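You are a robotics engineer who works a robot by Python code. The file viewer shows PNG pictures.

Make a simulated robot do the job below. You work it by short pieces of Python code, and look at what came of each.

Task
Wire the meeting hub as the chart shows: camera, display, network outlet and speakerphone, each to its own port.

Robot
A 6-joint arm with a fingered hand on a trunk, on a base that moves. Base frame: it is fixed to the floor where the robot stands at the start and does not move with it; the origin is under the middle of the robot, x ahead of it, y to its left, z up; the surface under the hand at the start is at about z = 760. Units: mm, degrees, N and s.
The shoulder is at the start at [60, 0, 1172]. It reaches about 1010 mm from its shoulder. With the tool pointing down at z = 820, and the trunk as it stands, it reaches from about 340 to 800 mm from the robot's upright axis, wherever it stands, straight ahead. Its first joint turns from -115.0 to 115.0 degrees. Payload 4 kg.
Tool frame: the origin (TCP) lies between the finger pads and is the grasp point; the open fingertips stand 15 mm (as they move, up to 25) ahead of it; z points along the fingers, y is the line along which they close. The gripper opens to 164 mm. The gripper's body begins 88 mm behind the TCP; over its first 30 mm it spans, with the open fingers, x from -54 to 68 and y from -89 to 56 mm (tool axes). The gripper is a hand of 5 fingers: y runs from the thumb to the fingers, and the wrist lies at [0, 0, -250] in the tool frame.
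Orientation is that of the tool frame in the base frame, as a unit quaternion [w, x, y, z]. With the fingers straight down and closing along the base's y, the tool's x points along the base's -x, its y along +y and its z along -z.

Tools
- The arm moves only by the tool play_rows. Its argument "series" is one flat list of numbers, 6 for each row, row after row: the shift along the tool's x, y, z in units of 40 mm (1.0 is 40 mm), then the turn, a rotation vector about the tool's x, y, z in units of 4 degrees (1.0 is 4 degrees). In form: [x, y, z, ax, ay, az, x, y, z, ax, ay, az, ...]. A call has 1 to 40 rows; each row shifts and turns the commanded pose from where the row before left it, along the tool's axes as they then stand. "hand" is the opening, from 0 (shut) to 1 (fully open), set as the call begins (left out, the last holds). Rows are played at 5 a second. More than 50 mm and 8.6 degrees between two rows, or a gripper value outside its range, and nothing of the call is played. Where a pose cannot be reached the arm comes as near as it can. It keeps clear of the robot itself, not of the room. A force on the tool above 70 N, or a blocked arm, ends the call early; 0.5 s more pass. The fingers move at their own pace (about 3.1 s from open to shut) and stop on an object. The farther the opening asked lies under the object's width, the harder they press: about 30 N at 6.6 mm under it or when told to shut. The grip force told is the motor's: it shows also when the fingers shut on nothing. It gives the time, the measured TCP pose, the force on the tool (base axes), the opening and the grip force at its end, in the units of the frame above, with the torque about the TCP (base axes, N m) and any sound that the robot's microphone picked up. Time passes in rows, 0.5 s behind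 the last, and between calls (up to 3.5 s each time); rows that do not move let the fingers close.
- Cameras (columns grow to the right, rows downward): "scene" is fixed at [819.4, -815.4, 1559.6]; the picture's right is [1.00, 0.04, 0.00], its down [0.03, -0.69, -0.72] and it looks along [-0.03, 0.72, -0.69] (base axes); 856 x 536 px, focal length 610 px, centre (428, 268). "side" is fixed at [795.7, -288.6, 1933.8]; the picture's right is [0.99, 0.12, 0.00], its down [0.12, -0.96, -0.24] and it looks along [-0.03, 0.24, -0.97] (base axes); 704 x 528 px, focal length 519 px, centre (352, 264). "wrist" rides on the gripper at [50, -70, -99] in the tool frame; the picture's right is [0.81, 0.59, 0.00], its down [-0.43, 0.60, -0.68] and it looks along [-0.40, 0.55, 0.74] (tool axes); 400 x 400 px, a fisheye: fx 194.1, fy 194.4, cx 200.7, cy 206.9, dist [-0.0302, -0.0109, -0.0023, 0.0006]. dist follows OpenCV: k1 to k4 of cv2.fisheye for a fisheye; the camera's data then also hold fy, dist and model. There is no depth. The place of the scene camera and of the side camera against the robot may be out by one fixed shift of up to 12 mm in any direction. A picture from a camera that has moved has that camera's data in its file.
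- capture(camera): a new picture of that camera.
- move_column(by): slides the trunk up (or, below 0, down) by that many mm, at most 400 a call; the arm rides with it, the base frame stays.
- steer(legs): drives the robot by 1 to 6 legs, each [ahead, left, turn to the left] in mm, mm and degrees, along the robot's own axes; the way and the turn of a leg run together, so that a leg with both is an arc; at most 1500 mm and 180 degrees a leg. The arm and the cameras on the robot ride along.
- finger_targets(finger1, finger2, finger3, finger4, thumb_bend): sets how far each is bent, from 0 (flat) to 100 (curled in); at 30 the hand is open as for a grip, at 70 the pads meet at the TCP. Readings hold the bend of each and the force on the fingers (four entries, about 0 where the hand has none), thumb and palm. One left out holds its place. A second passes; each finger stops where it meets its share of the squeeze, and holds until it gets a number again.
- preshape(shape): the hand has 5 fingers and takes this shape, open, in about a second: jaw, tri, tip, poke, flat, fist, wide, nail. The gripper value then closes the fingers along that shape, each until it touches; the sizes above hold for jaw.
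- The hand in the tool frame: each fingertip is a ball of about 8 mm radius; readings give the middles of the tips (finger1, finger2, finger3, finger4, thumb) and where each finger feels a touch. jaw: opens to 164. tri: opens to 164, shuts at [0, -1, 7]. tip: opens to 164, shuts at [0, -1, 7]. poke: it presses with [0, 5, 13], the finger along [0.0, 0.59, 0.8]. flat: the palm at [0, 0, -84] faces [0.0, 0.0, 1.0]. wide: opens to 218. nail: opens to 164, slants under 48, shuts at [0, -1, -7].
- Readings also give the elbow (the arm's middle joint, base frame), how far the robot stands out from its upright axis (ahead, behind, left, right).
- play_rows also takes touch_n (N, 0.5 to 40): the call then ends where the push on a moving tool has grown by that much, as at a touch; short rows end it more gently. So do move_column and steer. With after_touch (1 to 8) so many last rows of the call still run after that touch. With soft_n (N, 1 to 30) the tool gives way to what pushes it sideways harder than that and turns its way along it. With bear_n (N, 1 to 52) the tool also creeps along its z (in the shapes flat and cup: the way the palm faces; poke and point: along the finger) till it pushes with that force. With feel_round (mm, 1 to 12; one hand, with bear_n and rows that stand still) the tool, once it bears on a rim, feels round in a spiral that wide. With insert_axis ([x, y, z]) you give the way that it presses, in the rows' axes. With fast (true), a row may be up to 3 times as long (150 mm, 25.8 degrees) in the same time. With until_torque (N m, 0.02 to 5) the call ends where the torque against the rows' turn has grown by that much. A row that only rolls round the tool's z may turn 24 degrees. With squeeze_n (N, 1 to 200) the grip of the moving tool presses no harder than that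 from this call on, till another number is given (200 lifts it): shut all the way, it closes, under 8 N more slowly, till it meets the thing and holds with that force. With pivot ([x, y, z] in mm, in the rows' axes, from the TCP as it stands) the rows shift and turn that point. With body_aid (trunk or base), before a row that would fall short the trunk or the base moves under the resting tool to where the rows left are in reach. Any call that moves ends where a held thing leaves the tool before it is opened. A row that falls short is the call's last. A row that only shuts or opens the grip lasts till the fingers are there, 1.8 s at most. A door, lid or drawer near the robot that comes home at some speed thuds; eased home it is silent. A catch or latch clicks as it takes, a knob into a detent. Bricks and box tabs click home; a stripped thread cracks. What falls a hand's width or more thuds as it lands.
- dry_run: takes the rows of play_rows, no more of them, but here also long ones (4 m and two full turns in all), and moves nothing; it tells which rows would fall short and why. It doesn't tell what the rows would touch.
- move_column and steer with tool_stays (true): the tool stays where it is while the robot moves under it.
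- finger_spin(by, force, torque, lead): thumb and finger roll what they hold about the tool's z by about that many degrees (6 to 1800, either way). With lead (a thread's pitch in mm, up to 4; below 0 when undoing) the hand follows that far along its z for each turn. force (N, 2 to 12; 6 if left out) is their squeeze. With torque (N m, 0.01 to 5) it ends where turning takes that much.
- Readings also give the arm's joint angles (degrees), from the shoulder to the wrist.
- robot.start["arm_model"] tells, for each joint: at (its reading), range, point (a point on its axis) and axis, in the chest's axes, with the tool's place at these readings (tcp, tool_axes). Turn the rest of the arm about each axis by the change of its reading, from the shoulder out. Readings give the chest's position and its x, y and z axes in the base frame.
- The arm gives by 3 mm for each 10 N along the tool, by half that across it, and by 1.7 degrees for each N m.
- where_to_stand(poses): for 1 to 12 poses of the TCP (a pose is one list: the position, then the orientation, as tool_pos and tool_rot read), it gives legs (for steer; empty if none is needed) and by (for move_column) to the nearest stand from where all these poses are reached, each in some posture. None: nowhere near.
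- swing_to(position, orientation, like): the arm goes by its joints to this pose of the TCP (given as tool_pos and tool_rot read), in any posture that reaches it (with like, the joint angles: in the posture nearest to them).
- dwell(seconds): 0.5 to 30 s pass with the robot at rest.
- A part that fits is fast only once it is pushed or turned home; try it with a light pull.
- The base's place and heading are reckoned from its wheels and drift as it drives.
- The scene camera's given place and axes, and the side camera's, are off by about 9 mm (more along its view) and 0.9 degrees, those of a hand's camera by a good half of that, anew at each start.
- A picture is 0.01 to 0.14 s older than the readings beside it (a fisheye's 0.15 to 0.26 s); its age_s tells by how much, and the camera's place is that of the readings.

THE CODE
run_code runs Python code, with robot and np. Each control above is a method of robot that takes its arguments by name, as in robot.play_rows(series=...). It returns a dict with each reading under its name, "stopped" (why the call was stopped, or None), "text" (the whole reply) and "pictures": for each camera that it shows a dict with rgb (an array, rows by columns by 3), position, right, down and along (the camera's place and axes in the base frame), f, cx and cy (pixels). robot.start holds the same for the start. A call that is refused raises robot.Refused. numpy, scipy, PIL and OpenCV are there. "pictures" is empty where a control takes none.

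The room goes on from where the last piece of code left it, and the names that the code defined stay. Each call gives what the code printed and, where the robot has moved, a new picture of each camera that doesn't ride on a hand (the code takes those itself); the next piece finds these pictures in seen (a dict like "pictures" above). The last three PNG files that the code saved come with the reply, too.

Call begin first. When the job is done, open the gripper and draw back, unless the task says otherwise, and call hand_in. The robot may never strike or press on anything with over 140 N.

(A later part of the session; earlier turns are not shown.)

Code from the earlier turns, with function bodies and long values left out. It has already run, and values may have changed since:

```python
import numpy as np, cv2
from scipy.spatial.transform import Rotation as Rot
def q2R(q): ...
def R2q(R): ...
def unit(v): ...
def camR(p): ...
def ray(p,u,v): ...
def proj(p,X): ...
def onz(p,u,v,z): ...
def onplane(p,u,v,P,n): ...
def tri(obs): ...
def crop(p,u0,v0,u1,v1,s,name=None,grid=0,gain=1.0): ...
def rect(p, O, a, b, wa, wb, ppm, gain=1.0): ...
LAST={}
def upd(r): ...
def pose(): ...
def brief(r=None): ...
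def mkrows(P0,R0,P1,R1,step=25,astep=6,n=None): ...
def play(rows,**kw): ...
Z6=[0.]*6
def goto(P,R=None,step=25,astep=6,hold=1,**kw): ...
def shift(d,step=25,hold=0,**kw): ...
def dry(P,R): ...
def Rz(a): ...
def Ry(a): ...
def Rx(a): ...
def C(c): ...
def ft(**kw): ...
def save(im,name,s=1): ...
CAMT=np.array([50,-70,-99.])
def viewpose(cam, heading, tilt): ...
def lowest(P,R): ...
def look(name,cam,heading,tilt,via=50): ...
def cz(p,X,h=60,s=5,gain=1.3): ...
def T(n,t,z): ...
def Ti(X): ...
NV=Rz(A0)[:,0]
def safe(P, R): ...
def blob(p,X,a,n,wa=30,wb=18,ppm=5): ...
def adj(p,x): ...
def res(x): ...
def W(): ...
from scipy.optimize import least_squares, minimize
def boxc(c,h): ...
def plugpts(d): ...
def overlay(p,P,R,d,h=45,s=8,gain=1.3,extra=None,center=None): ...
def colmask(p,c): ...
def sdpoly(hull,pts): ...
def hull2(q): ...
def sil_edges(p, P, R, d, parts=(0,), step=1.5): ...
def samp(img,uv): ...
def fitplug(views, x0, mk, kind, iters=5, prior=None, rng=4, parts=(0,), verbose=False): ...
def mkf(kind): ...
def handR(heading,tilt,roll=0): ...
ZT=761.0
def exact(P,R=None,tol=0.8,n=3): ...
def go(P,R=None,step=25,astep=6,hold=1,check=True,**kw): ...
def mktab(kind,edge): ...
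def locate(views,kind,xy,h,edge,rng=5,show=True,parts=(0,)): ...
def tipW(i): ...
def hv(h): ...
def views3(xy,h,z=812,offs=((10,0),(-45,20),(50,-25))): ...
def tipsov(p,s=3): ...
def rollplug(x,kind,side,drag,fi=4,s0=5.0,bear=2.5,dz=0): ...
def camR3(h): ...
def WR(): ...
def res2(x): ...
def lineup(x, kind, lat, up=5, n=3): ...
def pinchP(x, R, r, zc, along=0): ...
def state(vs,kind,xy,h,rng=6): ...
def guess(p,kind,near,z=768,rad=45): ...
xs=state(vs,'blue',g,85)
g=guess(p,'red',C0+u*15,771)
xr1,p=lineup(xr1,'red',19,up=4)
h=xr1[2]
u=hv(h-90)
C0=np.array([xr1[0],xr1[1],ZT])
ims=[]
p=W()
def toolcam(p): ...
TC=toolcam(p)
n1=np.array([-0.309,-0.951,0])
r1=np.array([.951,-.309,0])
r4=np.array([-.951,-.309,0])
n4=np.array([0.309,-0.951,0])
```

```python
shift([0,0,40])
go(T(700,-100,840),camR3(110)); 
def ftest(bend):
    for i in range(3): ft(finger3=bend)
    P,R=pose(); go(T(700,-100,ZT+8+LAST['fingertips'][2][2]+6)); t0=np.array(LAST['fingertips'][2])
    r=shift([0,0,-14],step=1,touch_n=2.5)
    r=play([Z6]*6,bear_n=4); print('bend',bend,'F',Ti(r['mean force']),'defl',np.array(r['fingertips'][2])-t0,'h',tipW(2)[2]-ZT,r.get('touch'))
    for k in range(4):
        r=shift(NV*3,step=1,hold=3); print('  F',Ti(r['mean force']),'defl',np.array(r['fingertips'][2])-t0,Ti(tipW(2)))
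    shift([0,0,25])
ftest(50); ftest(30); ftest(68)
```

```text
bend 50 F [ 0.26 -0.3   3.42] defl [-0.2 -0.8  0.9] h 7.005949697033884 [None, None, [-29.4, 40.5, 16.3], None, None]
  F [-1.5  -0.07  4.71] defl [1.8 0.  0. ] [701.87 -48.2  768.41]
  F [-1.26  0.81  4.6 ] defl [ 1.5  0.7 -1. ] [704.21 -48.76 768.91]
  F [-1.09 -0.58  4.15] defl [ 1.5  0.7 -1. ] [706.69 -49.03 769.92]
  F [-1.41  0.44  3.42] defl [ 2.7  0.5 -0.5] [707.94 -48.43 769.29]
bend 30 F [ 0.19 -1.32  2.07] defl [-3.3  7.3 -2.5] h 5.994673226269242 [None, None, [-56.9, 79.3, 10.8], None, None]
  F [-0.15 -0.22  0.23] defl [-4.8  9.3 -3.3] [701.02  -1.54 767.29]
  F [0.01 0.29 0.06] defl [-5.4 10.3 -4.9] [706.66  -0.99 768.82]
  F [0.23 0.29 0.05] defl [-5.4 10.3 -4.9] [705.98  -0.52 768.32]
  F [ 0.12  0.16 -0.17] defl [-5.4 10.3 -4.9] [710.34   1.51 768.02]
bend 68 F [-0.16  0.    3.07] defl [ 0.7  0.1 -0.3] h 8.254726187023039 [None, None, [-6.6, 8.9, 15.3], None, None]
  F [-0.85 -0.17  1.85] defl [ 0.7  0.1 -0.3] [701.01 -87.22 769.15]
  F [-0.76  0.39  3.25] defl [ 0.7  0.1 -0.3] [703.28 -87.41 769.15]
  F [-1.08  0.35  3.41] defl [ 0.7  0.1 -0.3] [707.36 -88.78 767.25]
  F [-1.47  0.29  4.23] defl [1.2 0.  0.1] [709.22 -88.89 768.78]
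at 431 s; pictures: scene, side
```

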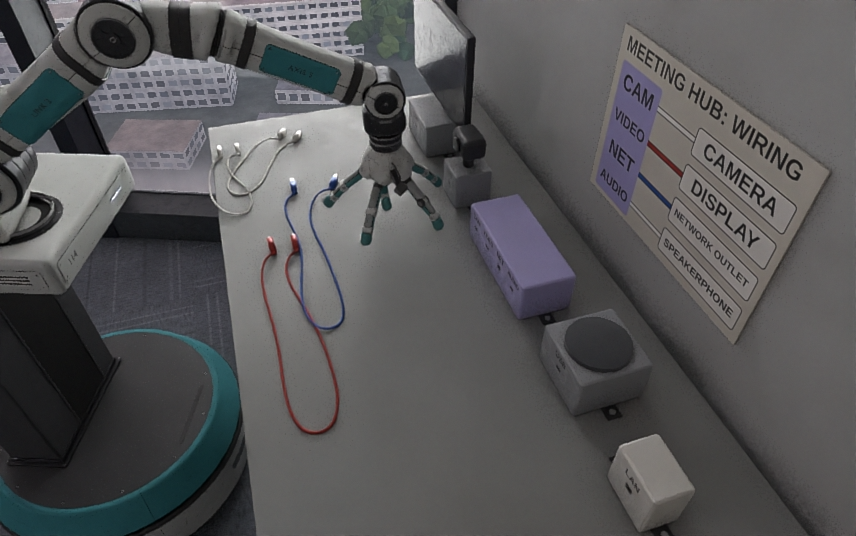

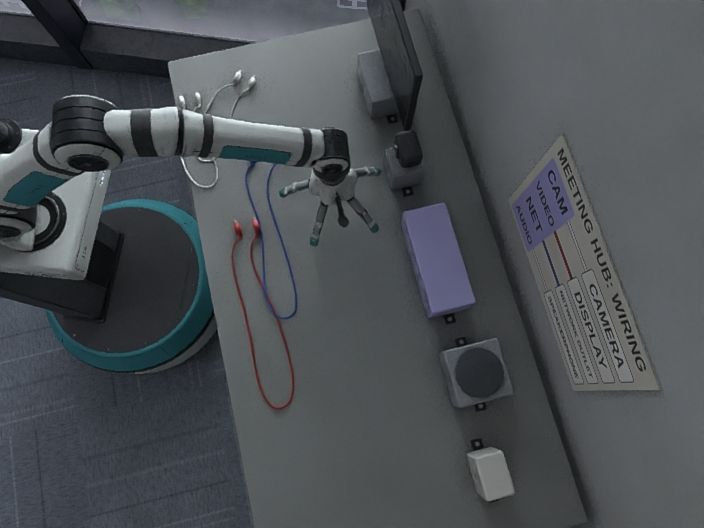

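```python
h5=r'''
FAZ=np.radians([-18,54,126,198,-90])
KB=np.array([0,8,30,50,57,66,74,80,90,100])
KP=np.array([[82,-59],[81,-58],[75,-52],[66,-47],[62,-45],[54,-43],[48,-42],[43,-42],[36,-42],[31,-44]])
KD=np.array([[103,-38],[102,-36],[87,-23],[60,-18],[49,-18],[35,-17],[24,-17],[17,-20],[8,-29],[-1,-41]])
KT=np.array([[119,-13],[117,-10],[90,7],[49.5,7],[35,7],[16,7],[.5,2],[-8.5,-8],[-17,-27],[-21,-46]])
def kk(K,b): return np.array([np.interp(b,KB,K[:,0]),np.interp(b,KB,K[:,1])])
def handballs(bend,tips=None):
    out=[]
    for i in range(5):
        e=np.array([np.cos(FAZ[i]),np.sin(FAZ[i]),0]); f=lambda rz: e*rz[0]+[0,0,rz[1]]
        J=[f((45,-90)),f(kk(KP,bend[i])),f(kk(KD,bend[i])),f(kk(KT,bend[i])) if tips is None else np.array(tips[i])]
        for (a,b,ra,rb,nm) in ((J[0],J[1],11,10.5,'prox'),(J[1],J[2],10.5,9.5,'mid'),(J[2],J[3],9.5,8,'tip')):
            for s in (0,.33,.66,1): out.append((a+(b-a)*s,ra+(rb-ra)*s,'f%d%s'%(i+1,nm)))
    for a in np.radians(np.arange(0,360,20)):
        for r,z in ((46,-96),(46,-118),(35,-150),(32,-200),(45,-250)): out.append((np.array([r*np.cos(a),r*np.sin(a),z]),10,'body'))
    out.append((np.array([52,-73,-106.]),20,'cam')); out.append((np.array([45,-62,-135.]),12,'cam'))
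    return out
OBS={}  # boxes in table axes: (nlo,nhi,tlo,thi,zlo,zhi)
def clear(P,R,bend=None,tips=None,top=3,obs=None):
    if bend is None: bend=LAST['bend']; tips=LAST['fingertips']
    res={}
    for c,r,nm in handballs(bend,tips):
        X=Ti(P+R@c); ds={'table':X[2]-ZT-r}
        for k,b in (OBS if obs is None else obs).items():
            lo=np.array(b[0::2]);hi=np.array(b[1::2]); q=np.maximum(lo-X,X-hi); ds[k]=np.linalg.norm(np.maximum(q,0))+min(q.max(),0)-r
        for k,d in ds.items():
            if d<res.get((k,nm),1e9): res[(k,nm)]=d
    return [(k[0],k[1],round(float(d),1)) for k,d in sorted(res.items(),key=lambda kv:kv[1])[:top]]
def gripframe(th,f3,side):
    # plug axes in the tool frame for a pinch between these tips; side = angle of the hand's lean back
    m=unit(np.array(f3)-np.array(th)); zz=unit(np.array([0,0,1.])-m*m[2]); a0=np.cross(m,zz)
    a=np.cos(np.radians(side))*a0+np.sin(np.radians(side))*zz
    zp=-m; yp=np.cross(zp,a)    # plug z = toward the thumb
    return (np.array(th)+np.array(f3))/2,np.stack([a,yp,zp],1)
'''
open('h5.py','w').write(h5); exec(h5)
OBS['hub']=(853,955,-421,-184,761,841)
for th,f3,bt,b3 in (([0,-1,2.5],[-12,17.5,8.5],73.5,63),([0,2,.7],[-13,19.5,9],76,62)):
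  for side in (40,50,55):
    c,G=gripframe(th,f3,side)
    Rp=Rz(86)@Rx(-90)@G.T; Pp=np.array([572,270,ZT+9])-Rp@c
    Ri=Rz(20)@G.T; Pi=T(853-19,-331,805.5)-Ri@c
    bend=[0,90,b3,100,bt]; tips=[[112,-36,-11],[-9,-12,-28],f3,[21,6,-52],th]
    print(side,'a',G[:,0],'pick z',Rp[:,2],clear(Pp,Rp,bend,tips,5)); print('    ins z',Rz(-20)@Ri[:,2],clear(Pi,Ri,bend,tips,5),'cam',Ti(Pi+Ri@CAMT)-[853,-331,805.5])
```

```text
40 a [0.73 0.28 0.62] pick z [ 0.31  0.6  -0.74] [('table', 'f3tip', 1.0), ('table', 'f5tip', 1.0), ('table', 'f5mid', 1.6), ('table', 'f5prox', 6.9), ('table', 'f2tip', 14.0)]
    ins z [ 0.62  0.74 -0.26] [('table', 'f3prox', 2.1), ('table', 'f3mid', 2.1), ('hub', 'f3tip', 11.0), ('hub', 'f5tip', 11.0), ('hub', 'f2prox', 12.3)] cam [-64.22 -60.74 120.19]
50 a [0.65 0.18 0.74] pick z [ 0.31  0.72 -0.62] [('table', 'f5mid', -1.6), ('table', 'f5tip', -1.6), ('table', 'f5prox', -0.3), ('table', 'f3tip', 1.0), ('table', 'f4prox', 6.3)]
    ins z [ 0.74  0.62 -0.26] [('table', 'f3prox', 2.1), ('table', 'f3mid', 2.1), ('hub', 'f3tip', 11.0), ('hub', 'f5tip', 11.0), ('table', 'f3tip', 12.6)] cam [-74.08 -51.96 120.19]
55 a [0.6  0.13 0.79] pick z [ 0.32  0.77 -0.55] [('table', 'f5prox', -3.9), ('table', 'f5mid', -3.9), ('table', 'f5tip', -3.3), ('table', 'f3tip', 1.0), ('table', 'f4prox', 1.5)]
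    ins z [ 0.79  0.55 -0.26] [('table', 'f3prox', 2.1), ('table', 'f3mid', 2.1), ('hub', 'f3tip', 11.0), ('hub', 'f5tip', 11.0), ('table', 'f3tip', 12.6)] cam [-78.4  -46.96 120.19]
40 a [0.75 0.27 0.6 ] pick z [ 0.4   0.57 -0.72] [('table', 'f5mid', -1.4), ('table', 'f5tip', -1.4), ('table', 'f5prox', -0.0), ('table', 'f3tip', 1.0), ('table', 'f2tip', 9.9)]
    ins z [ 0.6   0.72 -0.36] [('table', 'f3prox', 9.2), ('table', 'f3mid', 9.2), ('hub', 'f2prox', 10.8), ('hub', 'f2mid', 10.8), ('hub', 'f3tip', 11.0)] cam [-61.   -45.7  129.02]
50 a [0.68 0.16 0.72] pick z [ 0.4   0.69 -0.6 ] [('table', 'f5prox', -6.8), ('table', 'f5mid', -6.8), ('table', 'f5tip', -4.4), ('table', 'f3tip', 1.0), ('table', 'f4prox', 3.8)]
    ins z [ 0.72  0.6  -0.36] [('table', 'f3prox', 9.2), ('table', 'f3mid', 9.2), ('hub', 'f3tip', 11.0), ('hub', 'f5tip', 11.0), ('table', 'f3tip', 16.1)] cam [-68.29 -37.71 129.02]
55 a [0.63 0.11 0.77] pick z [ 0.41  0.74 -0.54] [('table', 'f5prox', -10.1), ('table', 'f5mid', -10.1), ('table', 'f5tip', -5.9), ('table', 'f4prox', -0.9), ('table', 'f4mid', -0.9)]
    ins z [ 0.77  0.54 -0.36] [('table', 'f3prox', 9.2), ('table', 'f3mid', 9.2), ('hub', 'f3tip', 11.0), ('hub', 'f5tip', 11.0), ('table', 'f3tip', 16.1)] cam [-71.39 -33.27 129.02]
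at 431 s; pictures: none, as the robot has not moved
```

```python
go(T(640,0,870),handR(86,0))
for i in range(2): ft(finger3=52)
for i in range(3): ft(finger4=100)
for i in range(3): ft(finger2=100)
for i in range(2): ft(thumb_bend=70)
print(LAST['bend'],LAST['fingertips'])
TH0=[0,-1,2.5]; F30=[-12,17.5,8.5]
def pickpose(x,side=38,along=-3,zc=9.5):
    c,G=gripframe(TH0,F30,side)
    R=Rz(x[2])@Rx(-90)@G.T; return np.array([x[0],x[1],ZT+zc])+hv(x[2])*along-R@c,R
P,R=pickpose(xs); print(clear(P,R,top=6)); print(dry(P+[0,0,35],R))
```

```text
[5.0, 81.0, 52.0, 100.0, 58.0] [[111.3, -36.0, -10.1], [-0.1, 0.0, -17.1], [-27.4, 36.1, 7.1], [19.9, 6.2, -46.2], [-0.2, -51.3, 13.8]]
[('table', 'f5tip', -32.8), ('table', 'f5mid', -8.1), ('table', 'f5prox', 4.4), ('table', 'f3tip', 5.8), ('table', 'f2tip', 16.9), ('table', 'f4prox', 18.1)]
every row is in reach
fingertips at the last pose, as now bent (base frame): [[475.0, 338.0, 842.0], [555.0, 256.0, 821.0], [605.0, 257.0, 810.0], [542.0, 256.0, 856.0], [522.0, 262.0, 772.0]]
at 449 s; pictures: scene, side
```

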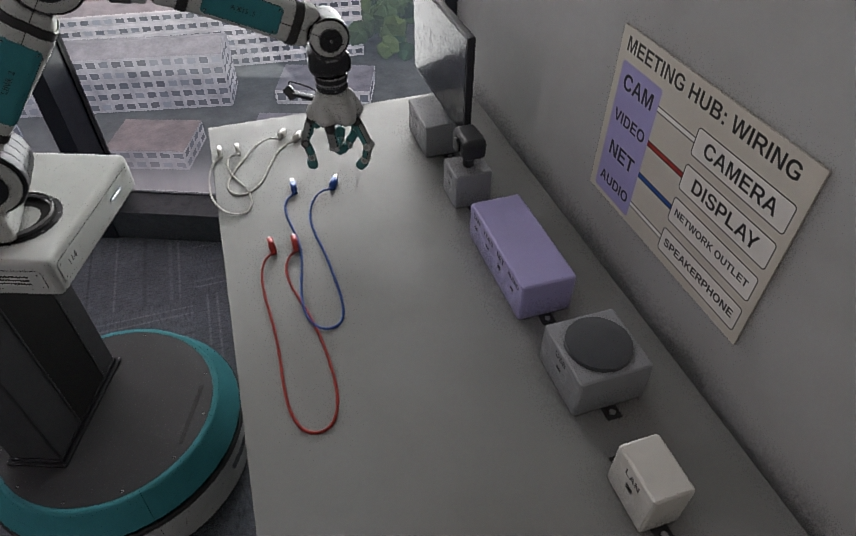

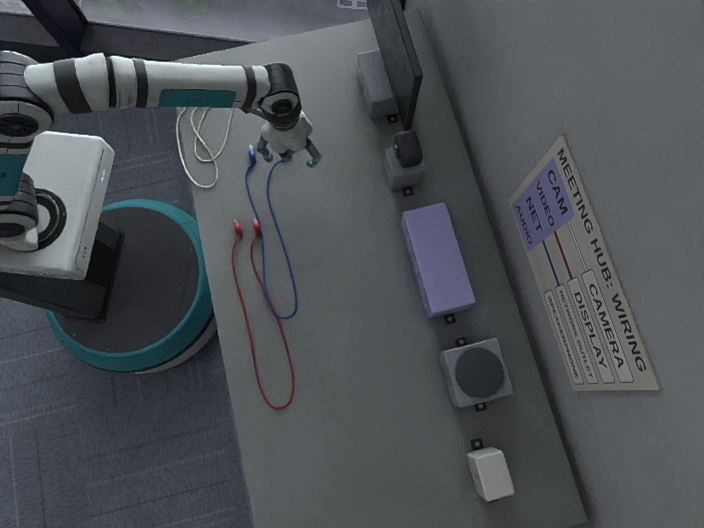

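```python
FN=['finger1','finger2','finger3','finger4','thumb_bend']
def setf(n=6,**kw):
    prev=None
    for i in range(n):
        r=ft(**kw); t=np.array(r['fingertips'])
        if prev is not None and np.abs(t-prev).max()<1.5: break
        prev=t
    return r
play([Z6],squeeze_n=200)
r=setf(finger2=100); print(r['bend'],r['fingertips'])
r=setf(thumb_bend=70); print(r['bend'],r['fingertips'])
print(clear(P,R,top=6))
```

```text
[5.0, 90.0, 52.0, 100.0, 72.0] [[111.3, -36.0, -10.1], [-7.4, -12.4, -28.7], [-27.4, 36.1, 7.1], [22.3, 7.2, -52.7], [0.4, -5.9, 5.1]]
[5.0, 90.0, 52.0, 100.0, 72.0] [[111.3, -36.0, -10.1], [-7.4, -12.4, -28.7], [-27.4, 36.1, 7.1], [22.3, 7.2, -52.7], [0.4, -5.9, 5.1]]
[('table', 'f5tip', -2.8), ('table', 'f5mid', 1.7), ('table', 'f3tip', 5.8), ('table', 'f5prox', 8.4), ('table', 'f2tip', 16.4), ('table', 'f4prox', 18.1)]
at 453 s; pictures: scene, side
```

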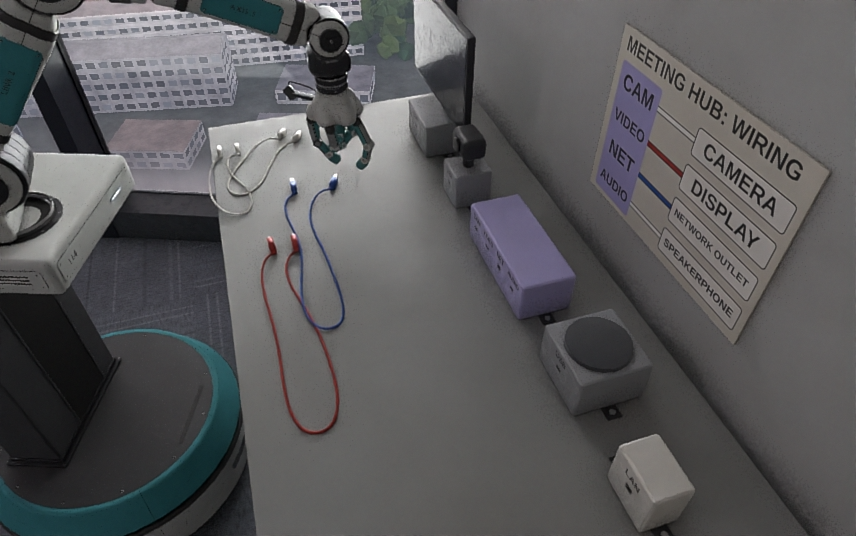

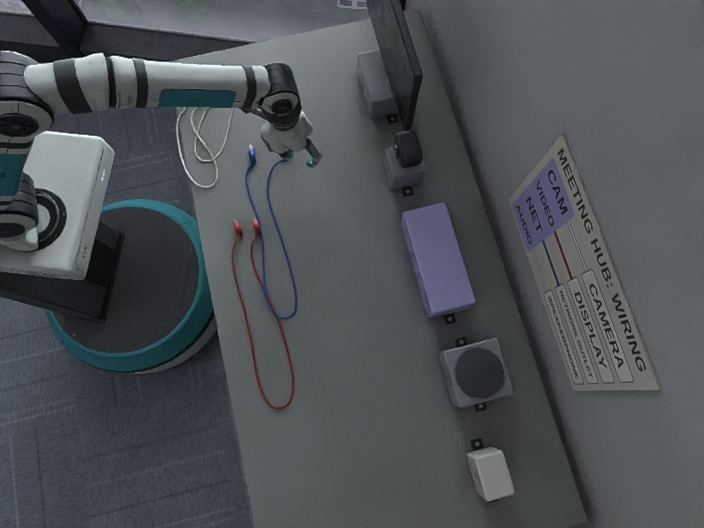

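```python
r=setf(thumb_bend=72); print(r['bend'],r['fingertips'][4])
P,R=pickpose(xs); L=hv(xs[2]+90)
go(P+[0,0,50],R); go(P+[0,0,22]+L*6-hv(xs[2])*18,R,hold=4); a=W(); print(LAST['joint angles'])
xs2=locate([a],'blue',xs,xs[2],True)
P,R=pickpose(xs2); print(clear(P,R,top=4))
save(a['rgb'],'w.png',2)
```

```text
[5.0, 90.0, 52.0, 100.0, 73.0] [0.0, -4.2, 2.2]
[-13.7, 20.3, 0.0, 123.6, 78.5, 29.9, -79.3]
n 27 med abs 0.17 rms 0.23
blue [569.28 267.6   88.51  -0.05] [626.48  56.76   0.  ]
[('table', 'f5tip', 0.1), ('table', 'f5mid', 2.4), ('table', 'f3tip', 5.8), ('table', 'f5prox', 8.6)]
at 458 s; pictures: scene, side, fit.png, w.png
```

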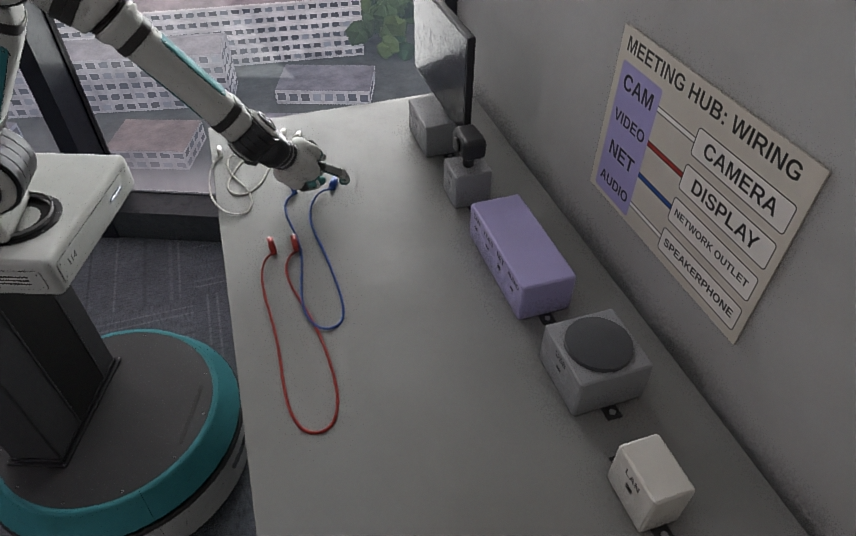

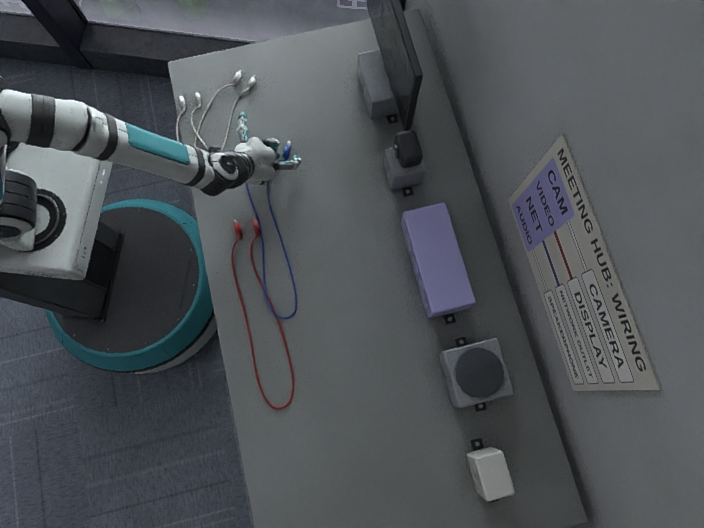

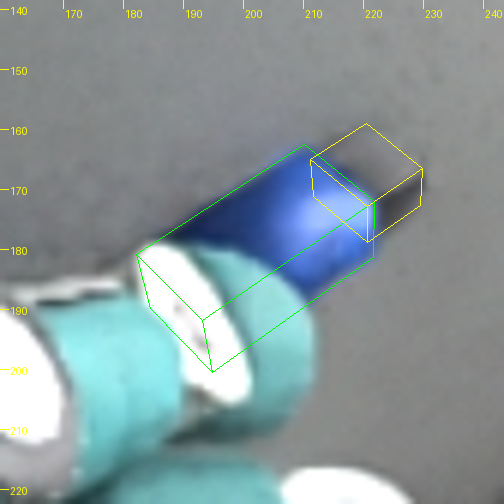

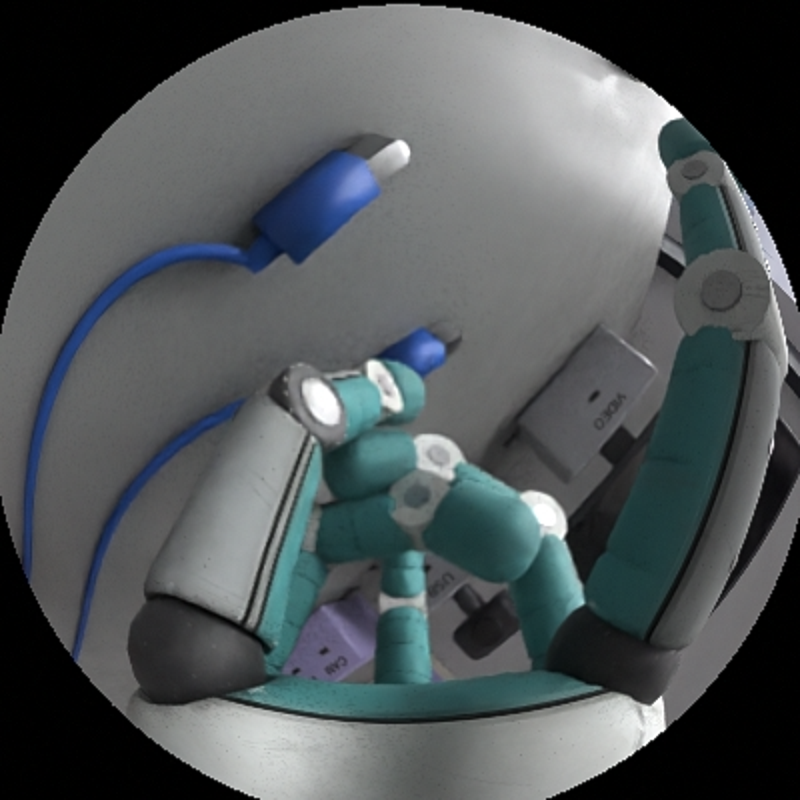

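```python
xm=np.array([571.2,269.2,86.8]); P,R=pickpose(xm); L=hv(xm[2]+90)
print(clear(P+L*7,R,obs={'b1':(532,550,35,95,761,776)},top=5))
go(P+L*7+[0,0,14],R,step=8); exact(P+L*7+[0,0,8],R)
r=shift([0,0,-12],step=1,touch_n=2.5); brief(); print('off',Rz(xm[2]).T@(pose()[0]-P),r.get('touch'))
shift([0,0,1.0]); e=P-pose()[0]; e[2]=0; shift(e+L*0.5,step=2,hold=2); a=W(); print('off',Rz(xm[2]).T@(pose()[0]-P))
play([Z6],squeeze_n=12)
for i in range(3):
    r=ft(finger3=72); brief(); print(r['bend'],r['fingertips'][2],r['fingertips'][4],r.get('touch'))
b=W()
save(np.hstack([cz(q,[xm[0],xm[1],768],50,7) for q in (a,b)]),'c.png')
```

```text
[('b1', 'f5prox', -6.4), ('b1', 'f5mid', -6.4), ('table', 'f5tip', 0.1), ('table', 'f5mid', 2.4), ('table', 'f3tip', 5.8)]
t 463.8 pos [553.9, 265.6, 770.3] F [-0.4, -0.3, 2.1] T [0.04, -0.02, 0.02] w 102.0 gf 0.3 ff [0.1, 0.0, 0.1, 0.1, 1.2, 0.1] stop stopped in row 12: the force on the tool changed by as much as was asked; the commanded pose now lies on the row's line, as far along as the tool got []
off [-0.37  5.8  -2.61] [None, None, None, None, [-4.2, -6.6, 6.4]]
off [-0.12  1.41  0.79]
t 468.0 pos [558.3, 265.4, 773.6] F [-0.06, 0.08, -0.03] T [0.0, 0.01, -0.05] w 101.9 gf 0.0 ff [0.1, 0.1, 0.0, 0.1, 0.2, 0.0] stop None []
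[5.0, 89.0, 56.0, 100.0, 73.0] [-19.6, 28.5, 10.2] [0.1, -1.1, 2.4] None
t 469.3 pos [558.4, 265.4, 773.9] F [0.33, -0.2, 0.52] T [0.01, -0.03, -0.01] w 102.0 gf 1.7 ff [0.0, 0.0, 2.1, 0.0, 0.8, 0.1] stop None []
[5.0, 89.0, 61.0, 100.0, 72.0] [-12.7, 18.3, 11.5] [0.7, -1.4, 1.6] [None, None, [-13.6, 15.9, 14.4], None, [-4.2, 4.7, 5.2]]
t 470.6 pos [558.4, 265.4, 774.1] F [0.16, -0.04, 1.39] T [-0.01, -0.02, -0.02] w 101.3 gf 1.5 ff [0.1, 0.0, 2.1, 0.0, 1.3, 0.0] stop None []
[5.0, 89.0, 62.0, 100.0, 70.0] [-12.0, 17.5, 9.3] [0.5, -2.7, 2.1] [None, None, [-12.2, 13.6, 12.6], None, [-3.0, 1.8, 4.1]]
at 471 s; pictures: scene, side, c.png
```

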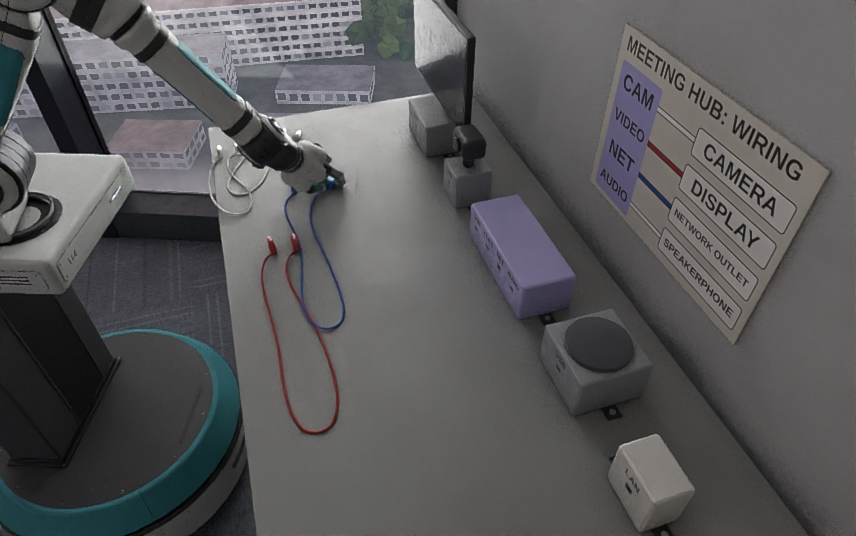

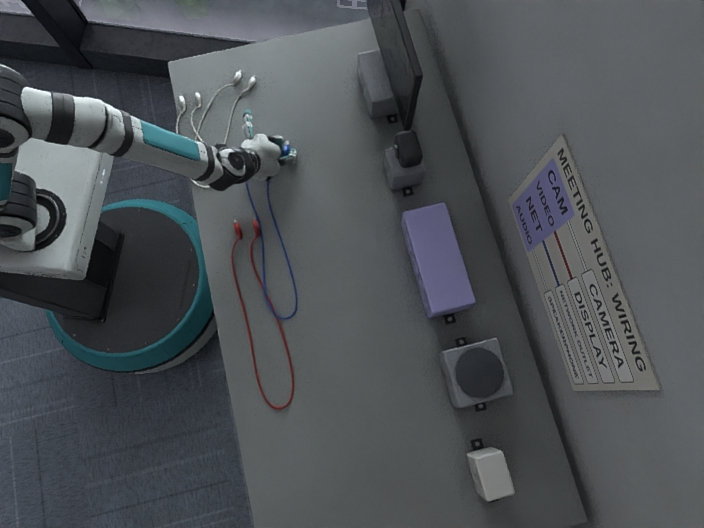

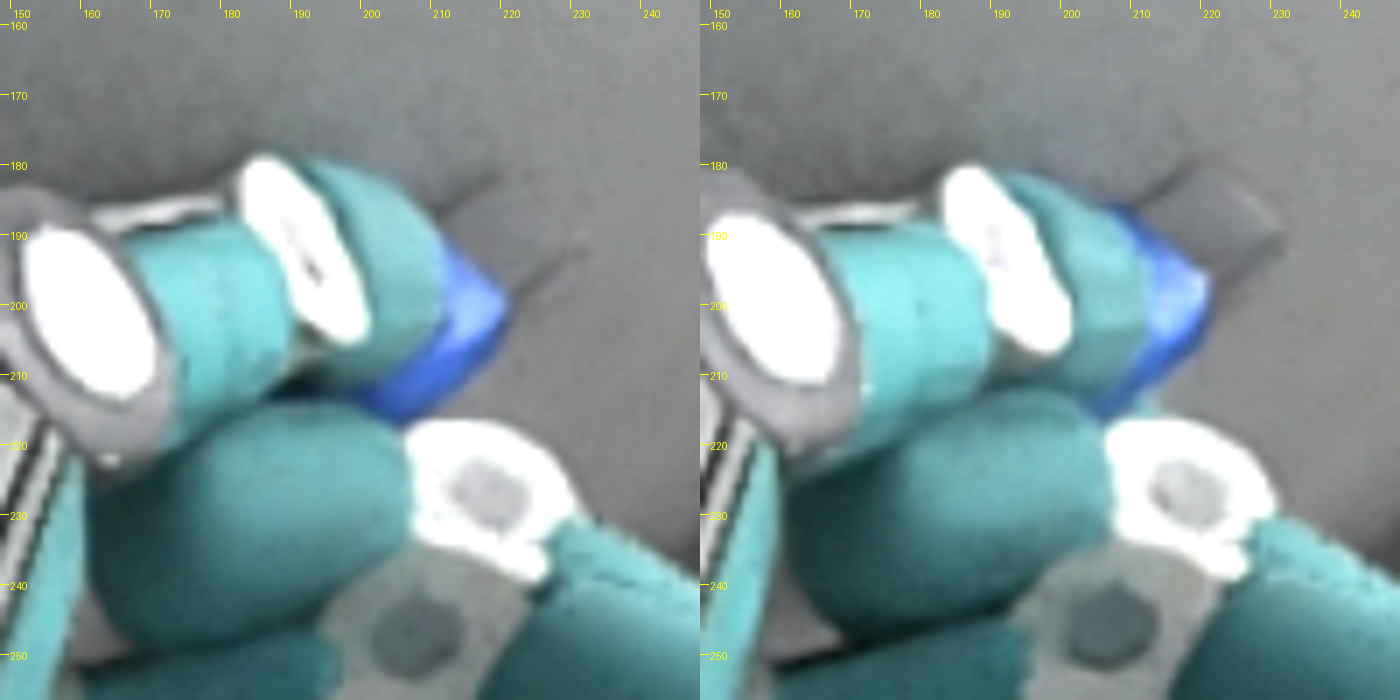

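```python
def fs(r=None):
    r=r or LAST; t=np.array(r['fingertips']); m=t[2]-t[4]
    print('bend',r['bend'],'f3',t[2],'th',t[4],'dist %.1f skew %.0f'%(np.linalg.norm(m),np.degrees(np.arcsin(m[2]/np.linalg.norm(m)))),'ff',r['finger forces'],'F',r.get('mean force',r['ft_force']))
play([Z6],squeeze_n=30)
for i in range(3): r=ft(finger3=74,thumb_bend=73); fs()
a=W()
shift([0,0,25],step=5,hold=3); fs(); b=W()
save(np.hstack([cz(q,q['P'],50,7) for q in (a,b)]),'c.png')
```

```text
bend [5.0, 90.0, 65.0, 100.0, 69.0] f3 [-8.1 13.   9.6] th [ 0.8 -8.8  2.8] dist 24.5 skew 16 ff [0.1, 0.0, 5.4, 0.0, 8.8, 0.0] F [1.49, -0.05, 6.01]
bend [5.0, 90.0, 62.0, 100.0, 76.0] f3 [-8.9 18.3 10.9] th [-0.4 -0.9  1.8] dist 22.9 skew 23 ff [0.0, 0.1, 10.2, 0.0, 10.3, 0.1] F [-0.31, -0.09, 0.29]
bend [5.0, 90.0, 65.0, 100.0, 71.0] f3 [-9.1 14.1  8.9] th [ 0.8 -6.2  2.6] dist 23.4 skew 16 ff [0.0, 0.0, 10.4, 0.0, 12.0, 0.0] F [1.54, 0.28, 5.71]
bend [5.0, 90.0, 63.0, 100.0, 84.0] f3 [-13.4  15.5  10.1] th [-0.2 -2.8  6.2] dist 22.9 skew 10 ff [0.0, 0.0, 10.3, 0.0, 10.3, 0.0] F [0.52, 0.04, -0.27]
at 477 s; pictures: scene, side, c.png
```

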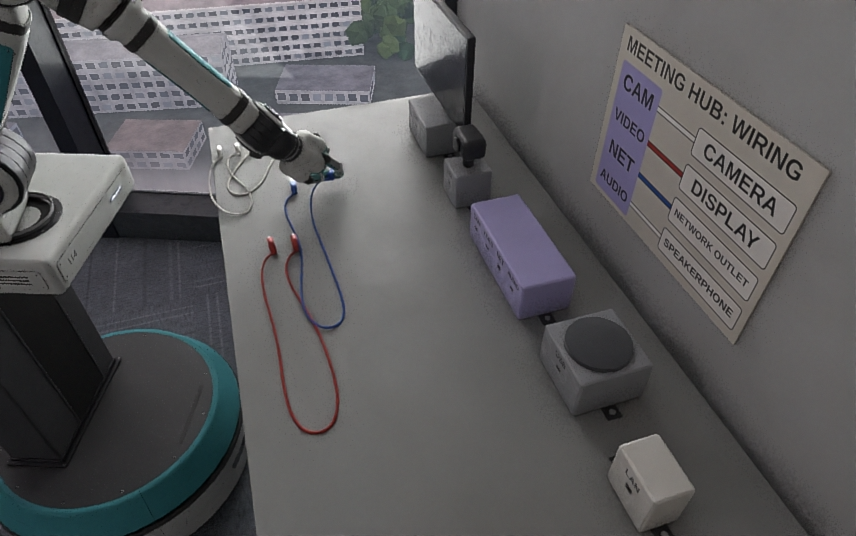

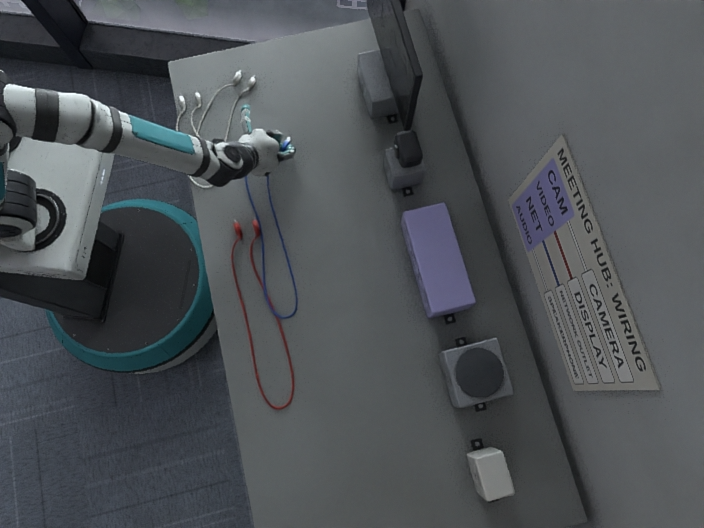

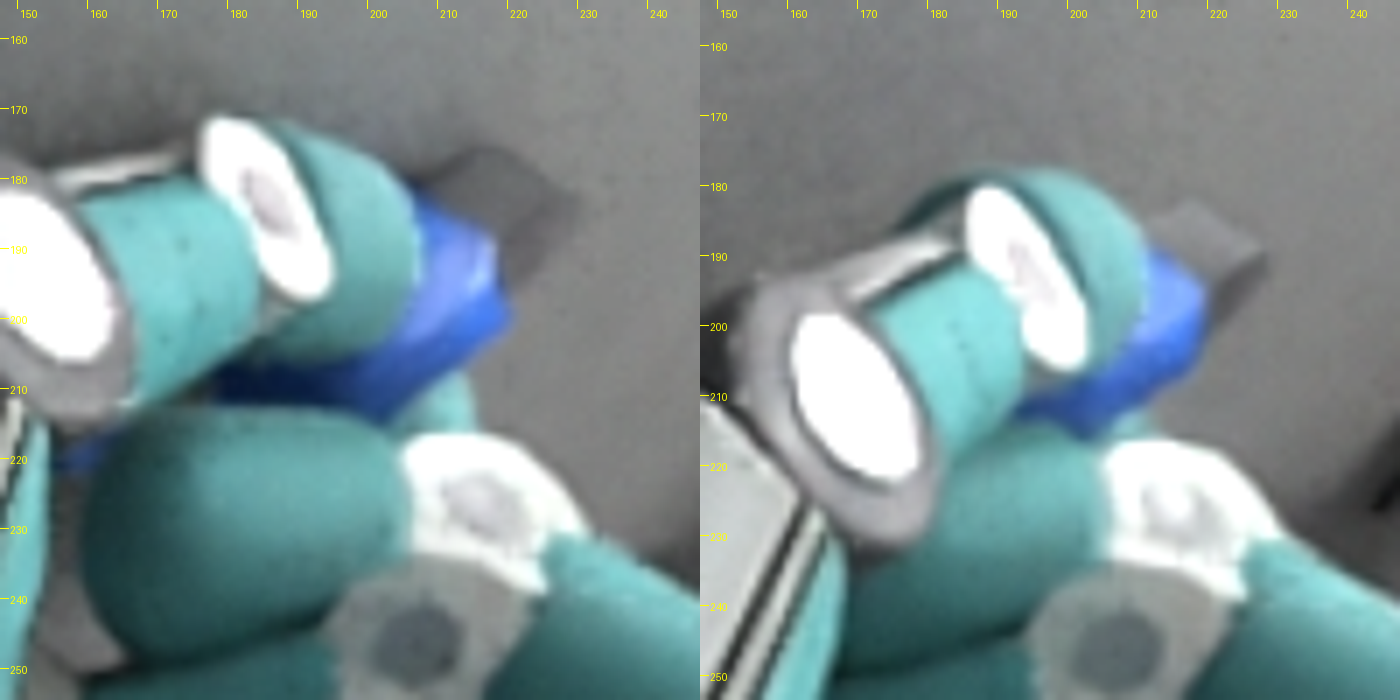

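```python
for i in range(3): upd(robot.dwell(seconds=1.5)); fs()
def G_now(side=38):
    t=LAST['fingertips']; return gripframe(t[4],t[2],side)
c,G=G_now(); print(c,G)
Ri=Rz(20)@G.T
go(pose()[0]+[0,0,50])
Rm=Rz(40)@Rx(-70)@G.T
print(dry(T(680,-120,860),Rm))
go(T(680,-120,860),Rm,step=15,astep=4); fs(); print(LAST['joint angles'])
print(dry(T(740,-300,850),Ri), clear(T(740,-300,850),Ri))
```

```text
bend [5.0, 90.0, 63.0, 100.0, 84.0] f3 [-13.4  15.5  10.1] th [-0.2 -2.8  6.2] dist 22.9 skew 10 ff [0.0, 0.0, 10.4, 0.1, 10.4, 0.1] F [-0.06, 0.24, -0.16]
bend [5.0, 90.0, 63.0, 100.0, 84.0] f3 [-13.4  15.5  10.1] th [-0.2 -2.8  6.2] dist 22.9 skew 10 ff [0.0, 0.0, 10.4, 0.0, 10.3, 0.0] F [0.02, 0.09, -0.34]
bend [5.0, 90.0, 63.0, 100.0, 84.0] f3 [-13.4  15.5  10.1] th [-0.2 -2.8  6.2] dist 22.9 skew 10 ff [0.1, 0.0, 10.4, 0.1, 10.3, 0.1] F [0.02, 0.04, -0.11]
[-6.8   6.35  8.15] [[ 0.7  -0.42  0.58]
 [ 0.38 -0.47 -0.8 ]
 [ 0.61  0.78 -0.17]]
every row is in reach
fingertips at the last pose, as now bent (base frame): [[677.0, 217.0, 930.0], [657.0, 107.0, 878.0], [696.0, 110.0, 849.0], [673.0, 109.0, 918.0], [682.0, 127.0, 856.0]]
bend [5.0, 90.0, 63.0, 100.0, 84.0] f3 [-13.4  15.5  10.1] th [-0.2 -2.8  6.2] dist 22.9 skew 10 ff [0.0, 0.0, 10.2, 0.1, 10.2, 0.1] F [0.1, -0.7, 0.5]
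[-0.3, 23.9, 0.0, 104.6, 52.2, 36.8, -14.8]
would fall short: row 9, 10 (row 9: joint 5 at its end (1 is at the shoulder); short by 21.0 mm and 7.0 degrees; no clear posture reaches the last pose from here; it does with the base 0.0 mm ahead and -100.0 to the left; it does with the tool turned by [-3.0, -2.0, -15.0] degrees about the base axes; with body_aid the robot looks for a place from which the rows are in reach)
fingertips at the last pose, as now bent (base frame): [[867.0, -45.0, 945.0], [777.0, -51.0, 861.0], [800.0, -22.0, 830.0], [803.0, -84.0, 866.0], [800.0, -21.0, 852.0]] [('table', 'f3prox', 30.1), ('table', 'f3mid', 30.1), ('table', 'f3tip', 43.4)]
at 485 s; pictures: scene, side
```

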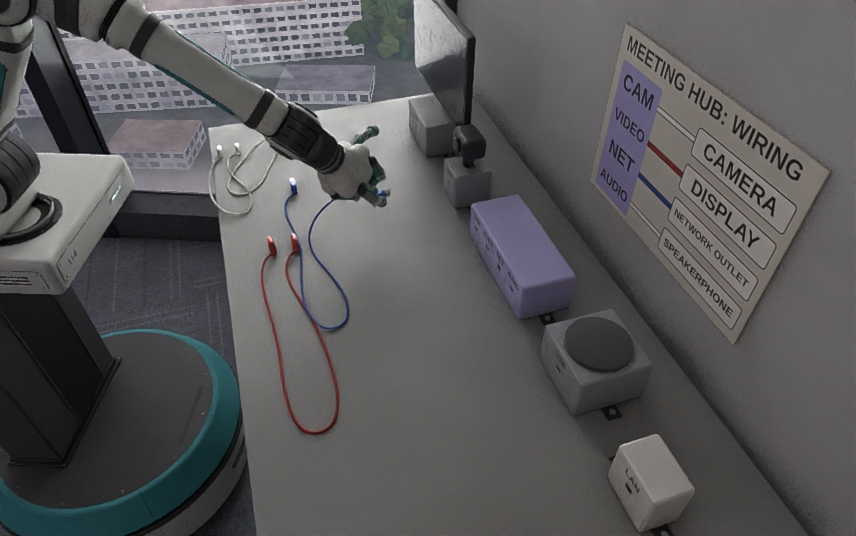

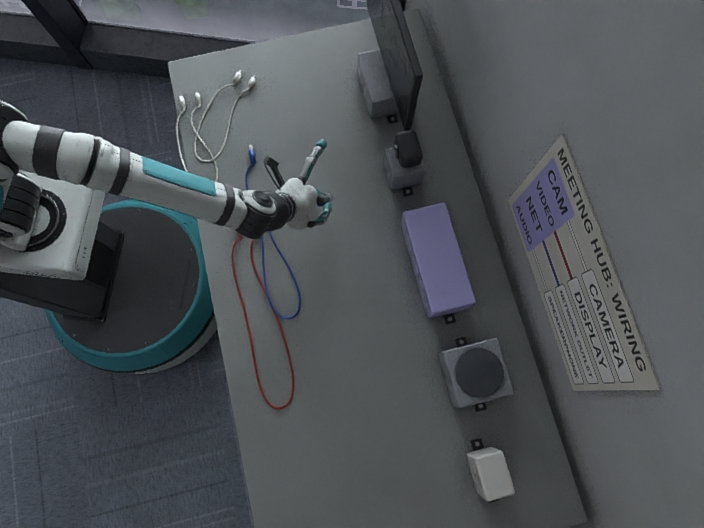

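```python
h6=r'''
AM=robot.start['arm_model']; JI=[0,1,3,4,5,6]
def fk(q):
    Rr=np.eye(3); t=np.zeros(3)
    for k,j in enumerate(JI):
        Rj=Rot.from_rotvec(np.radians(q[k]-AM['at'][j])*unit(AM['axis'][j])).as_matrix(); pt=np.array(AM['point'][j])
        t=t+Rr@(pt-Rj@pt); Rr=Rr@Rj
    return Rr@np.array(AM['tcp'])+t, Rr@np.array(AM['tool_axes']).T
QLO=np.array([AM['range'][j][0] for j in JI]); QHI=np.array([AM['range'][j][1] for j in JI])
def qnow(): return np.array([LAST['joint angles'][j] for j in JI])
def chestnow(): return np.array(LAST['chest position']),LAST['robot x, y, heading'][2]
def ik(P,R,q0=None,chest=None):
    cp,ch=chest or chestnow(); Pl=Rz(ch).T@(np.array(P)-cp); Rl=Rz(ch).T@R
    def f(q):
        p,r=fk(q); return np.r_[(p-Pl),Rot.from_matrix(r.T@Rl).as_rotvec()*300]
    s=least_squares(f,qnow() if q0 is None else q0,x_scale=10); return s.x,np.linalg.norm(s.fun)
def ikpath(poses,q0=None,chest=None,n=6):
    q=qnow() if q0 is None else q0; out=[]
    for (P0,R0),(P1,R1) in zip(poses[:-1],poses[1:]):
        rv=Rot.from_matrix(R0.T@R1).as_rotvec()
        for f in np.linspace(0,1,n+1)[1:]:
            q,e=ik(P0+(P1-P0)*f,R0@Rot.from_rotvec(rv*f).as_matrix(),q,chest); out.append(np.r_[q,e,np.minimum(q-QLO,QHI-q).min()])
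    return np.array(out)
def basePose():
    b=LAST['robot x, y, heading']; return np.array([b[0],b[1],0.]),b[2]
def drive(n,t,head=20,stay=False):
    B,hd=basePose(); d=Rz(hd).T@(T(n,t,0)-B); kw=dict(tool_stays=True) if stay else {}
    legs=[]
    if np.linalg.norm(d)>3: legs.append([float(d[0]),float(d[1]),0])
    if abs(head-hd)>0.7: legs.append([0,0,float(head-hd)])
    r=upd(robot.steer(legs=legs,**kw)); B,hd=basePose(); print('base',Ti(B)[:2],hd,r['stopped']); return r
'''
open('h6.py','w').write(h6); exec(h6)
print(ik(*pose()),qnow())
for bn,bt,cz_ in ((0,-400,971),(0,-500,971),(0,-600,971),(0,-700,971),(60,-600,971),(0,-600,880),(0,-600,1050)):
    print(bn,bt,cz_,[ik(T(830,t,812),Ri,np.array([0,30,100,40,50,0.]),(T(bn,bt,cz_),20))[0].round(0) for t in (-219,-387,-565)])
p=W(); save(p['rgb'],'w.png',2)
```

```text
(array([ -0.12,  24.06, 104.51,  51.98,  36.58, -14.7 ]), np.float64(1.793548216635439e-13)) [ -0.3  23.9 104.6  52.2  36.8 -14.8]
0 -400 971 [array([  1.,  58.,  80., 112.,  58.,   3.]), array([16., 61., 73., 98., 68., 10.]), array([30., 74., 47., 86., 78., 24.])]
0 -500 971 [array([ -8.,  58.,  79., 120.,  52.,   1.]), array([  7.,  58.,  79., 106.,  62.,   6.]), array([23., 65., 65., 92., 72., 15.])]
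0 -600 971 [array([-17.,  61.,  72., 127.,  46.,  -0.]), array([ -2.,  58.,  80., 115.,  57.,   2.]), array([ 14.,  60.,  75., 100.,  66.,   9.])]
0 -700 971 [array([-25.,  67.,  61., 132.,  37.,   1.]), array([-11.,  59.,  77., 123.,  50.,   0.]), array([  5.,  58.,  79., 108.,  61.,   5.])]
60 -600 971 [array([-19.,  54.,  88., 135.,  50.,  -9.]), array([ -2.,  51.,  95., 119.,  60.,  -6.]), array([ 16.,  53.,  90., 102.,  69.,   1.])]
0 -600 880 [array([-17.,  52.,  75., 122.,  42.,   8.]), array([ -2.,  48.,  83., 110.,  54.,  10.]), array([14., 51., 78., 97., 65., 16.])]
0 -600 1050 [array([-17.,  71.,  67., 130.,  48.,  -5.]), array([ -2.,  67.,  75., 117.,  59.,  -2.]), array([ 14.,  70.,  69., 102.,  67.,   5.])]
at 485 s; pictures: w.png
```

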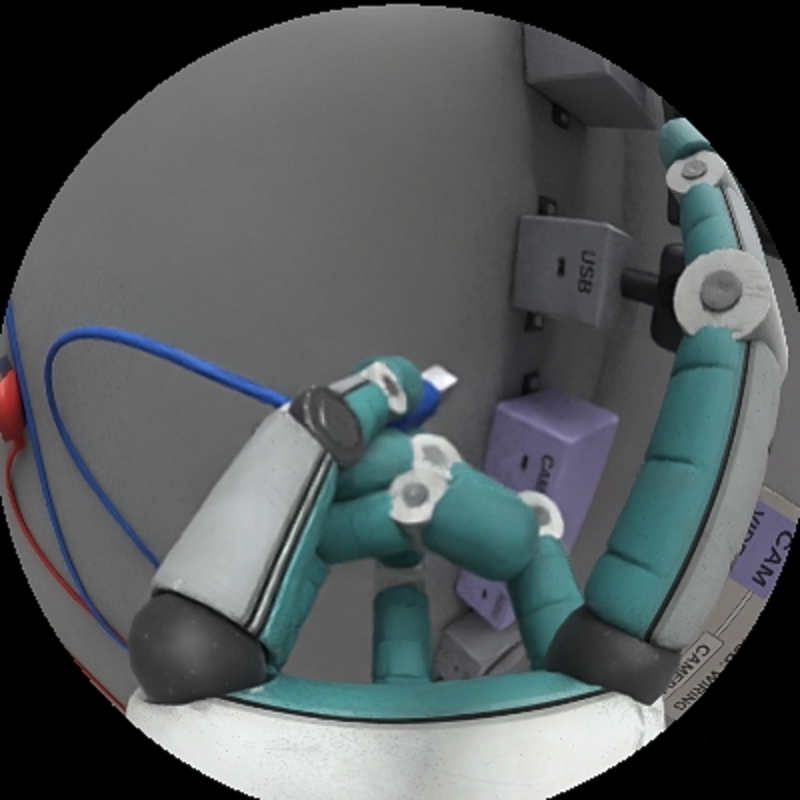

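```python
Pi=T(853-18,-331,805.5)-Ri@c
print(clear(Pi,Ri,top=4))
print(clear(Pi,Ri,top=8,obs={'right':(815,853,-398,-376,799,812),'left':(815,853,-286,-264,799,812),'rcable':(770,815,-392,-382,795,830)}))
drive(0,-200,20,True); fs()
go(T(700,-250,870),Rz(25)@Rx(-40)@G.T,step=15,astep=4)
drive(0,-420,20,True); fs()
go(T(760,-320,850),Ri,step=15,astep=4,hold=4); fs(); print(LAST['joint angles'])
p=W(); save(p['rgb'],'w.png',2.5)
```

```text
[('table', 'f3prox', -4.0), ('table', 'f3mid', -4.0), ('table', 'f3tip', 9.2), ('hub', 'f2prox', 9.8)]
[('right', 'f2prox', -10.5), ('right', 'f2mid', -10.5), ('rcable', 'f4tip', -9.2), ('table', 'f3prox', -4.0), ('table', 'f3mid', -4.0), ('rcable', 'f2mid', 2.6), ('rcable', 'f4mid', 2.9), ('right', 'f2tip', 3.4)]
base [  -4.95 -200.71] 20.0 None
bend [5.0, 90.0, 63.0, 100.0, 84.0] f3 [-13.4  15.5  10.1] th [-0.2 -2.8  6.2] dist 22.9 skew 10 ff [0.1, 0.0, 10.3, 0.1, 10.2, 0.0] F [0.1, -0.6, 0.1]
base [   3.24 -414.19] 20.0 None
bend [5.0, 90.0, 63.0, 100.0, 84.0] f3 [-13.4  15.5  10.1] th [-0.2 -2.8  6.2] dist 22.9 skew 10 ff [0.0, 0.0, 10.2, 0.0, 10.1, 0.0] F [0.8, 0.3, -0.7]
bend [5.0, 90.0, 63.0, 100.0, 84.0] f3 [-13.6  13.5   9.8] th [-0.2 -2.8  6.2] dist 21.4 skew 10 ff [0.0, 0.0, 10.3, 0.1, 10.1, 0.0] F [0.15, -0.05, 0.14]
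[10.3, 45.4, 0.0, 97.4, 106.7, 66.0, 0.3]
at 505 s; pictures: scene, side, w.png
```

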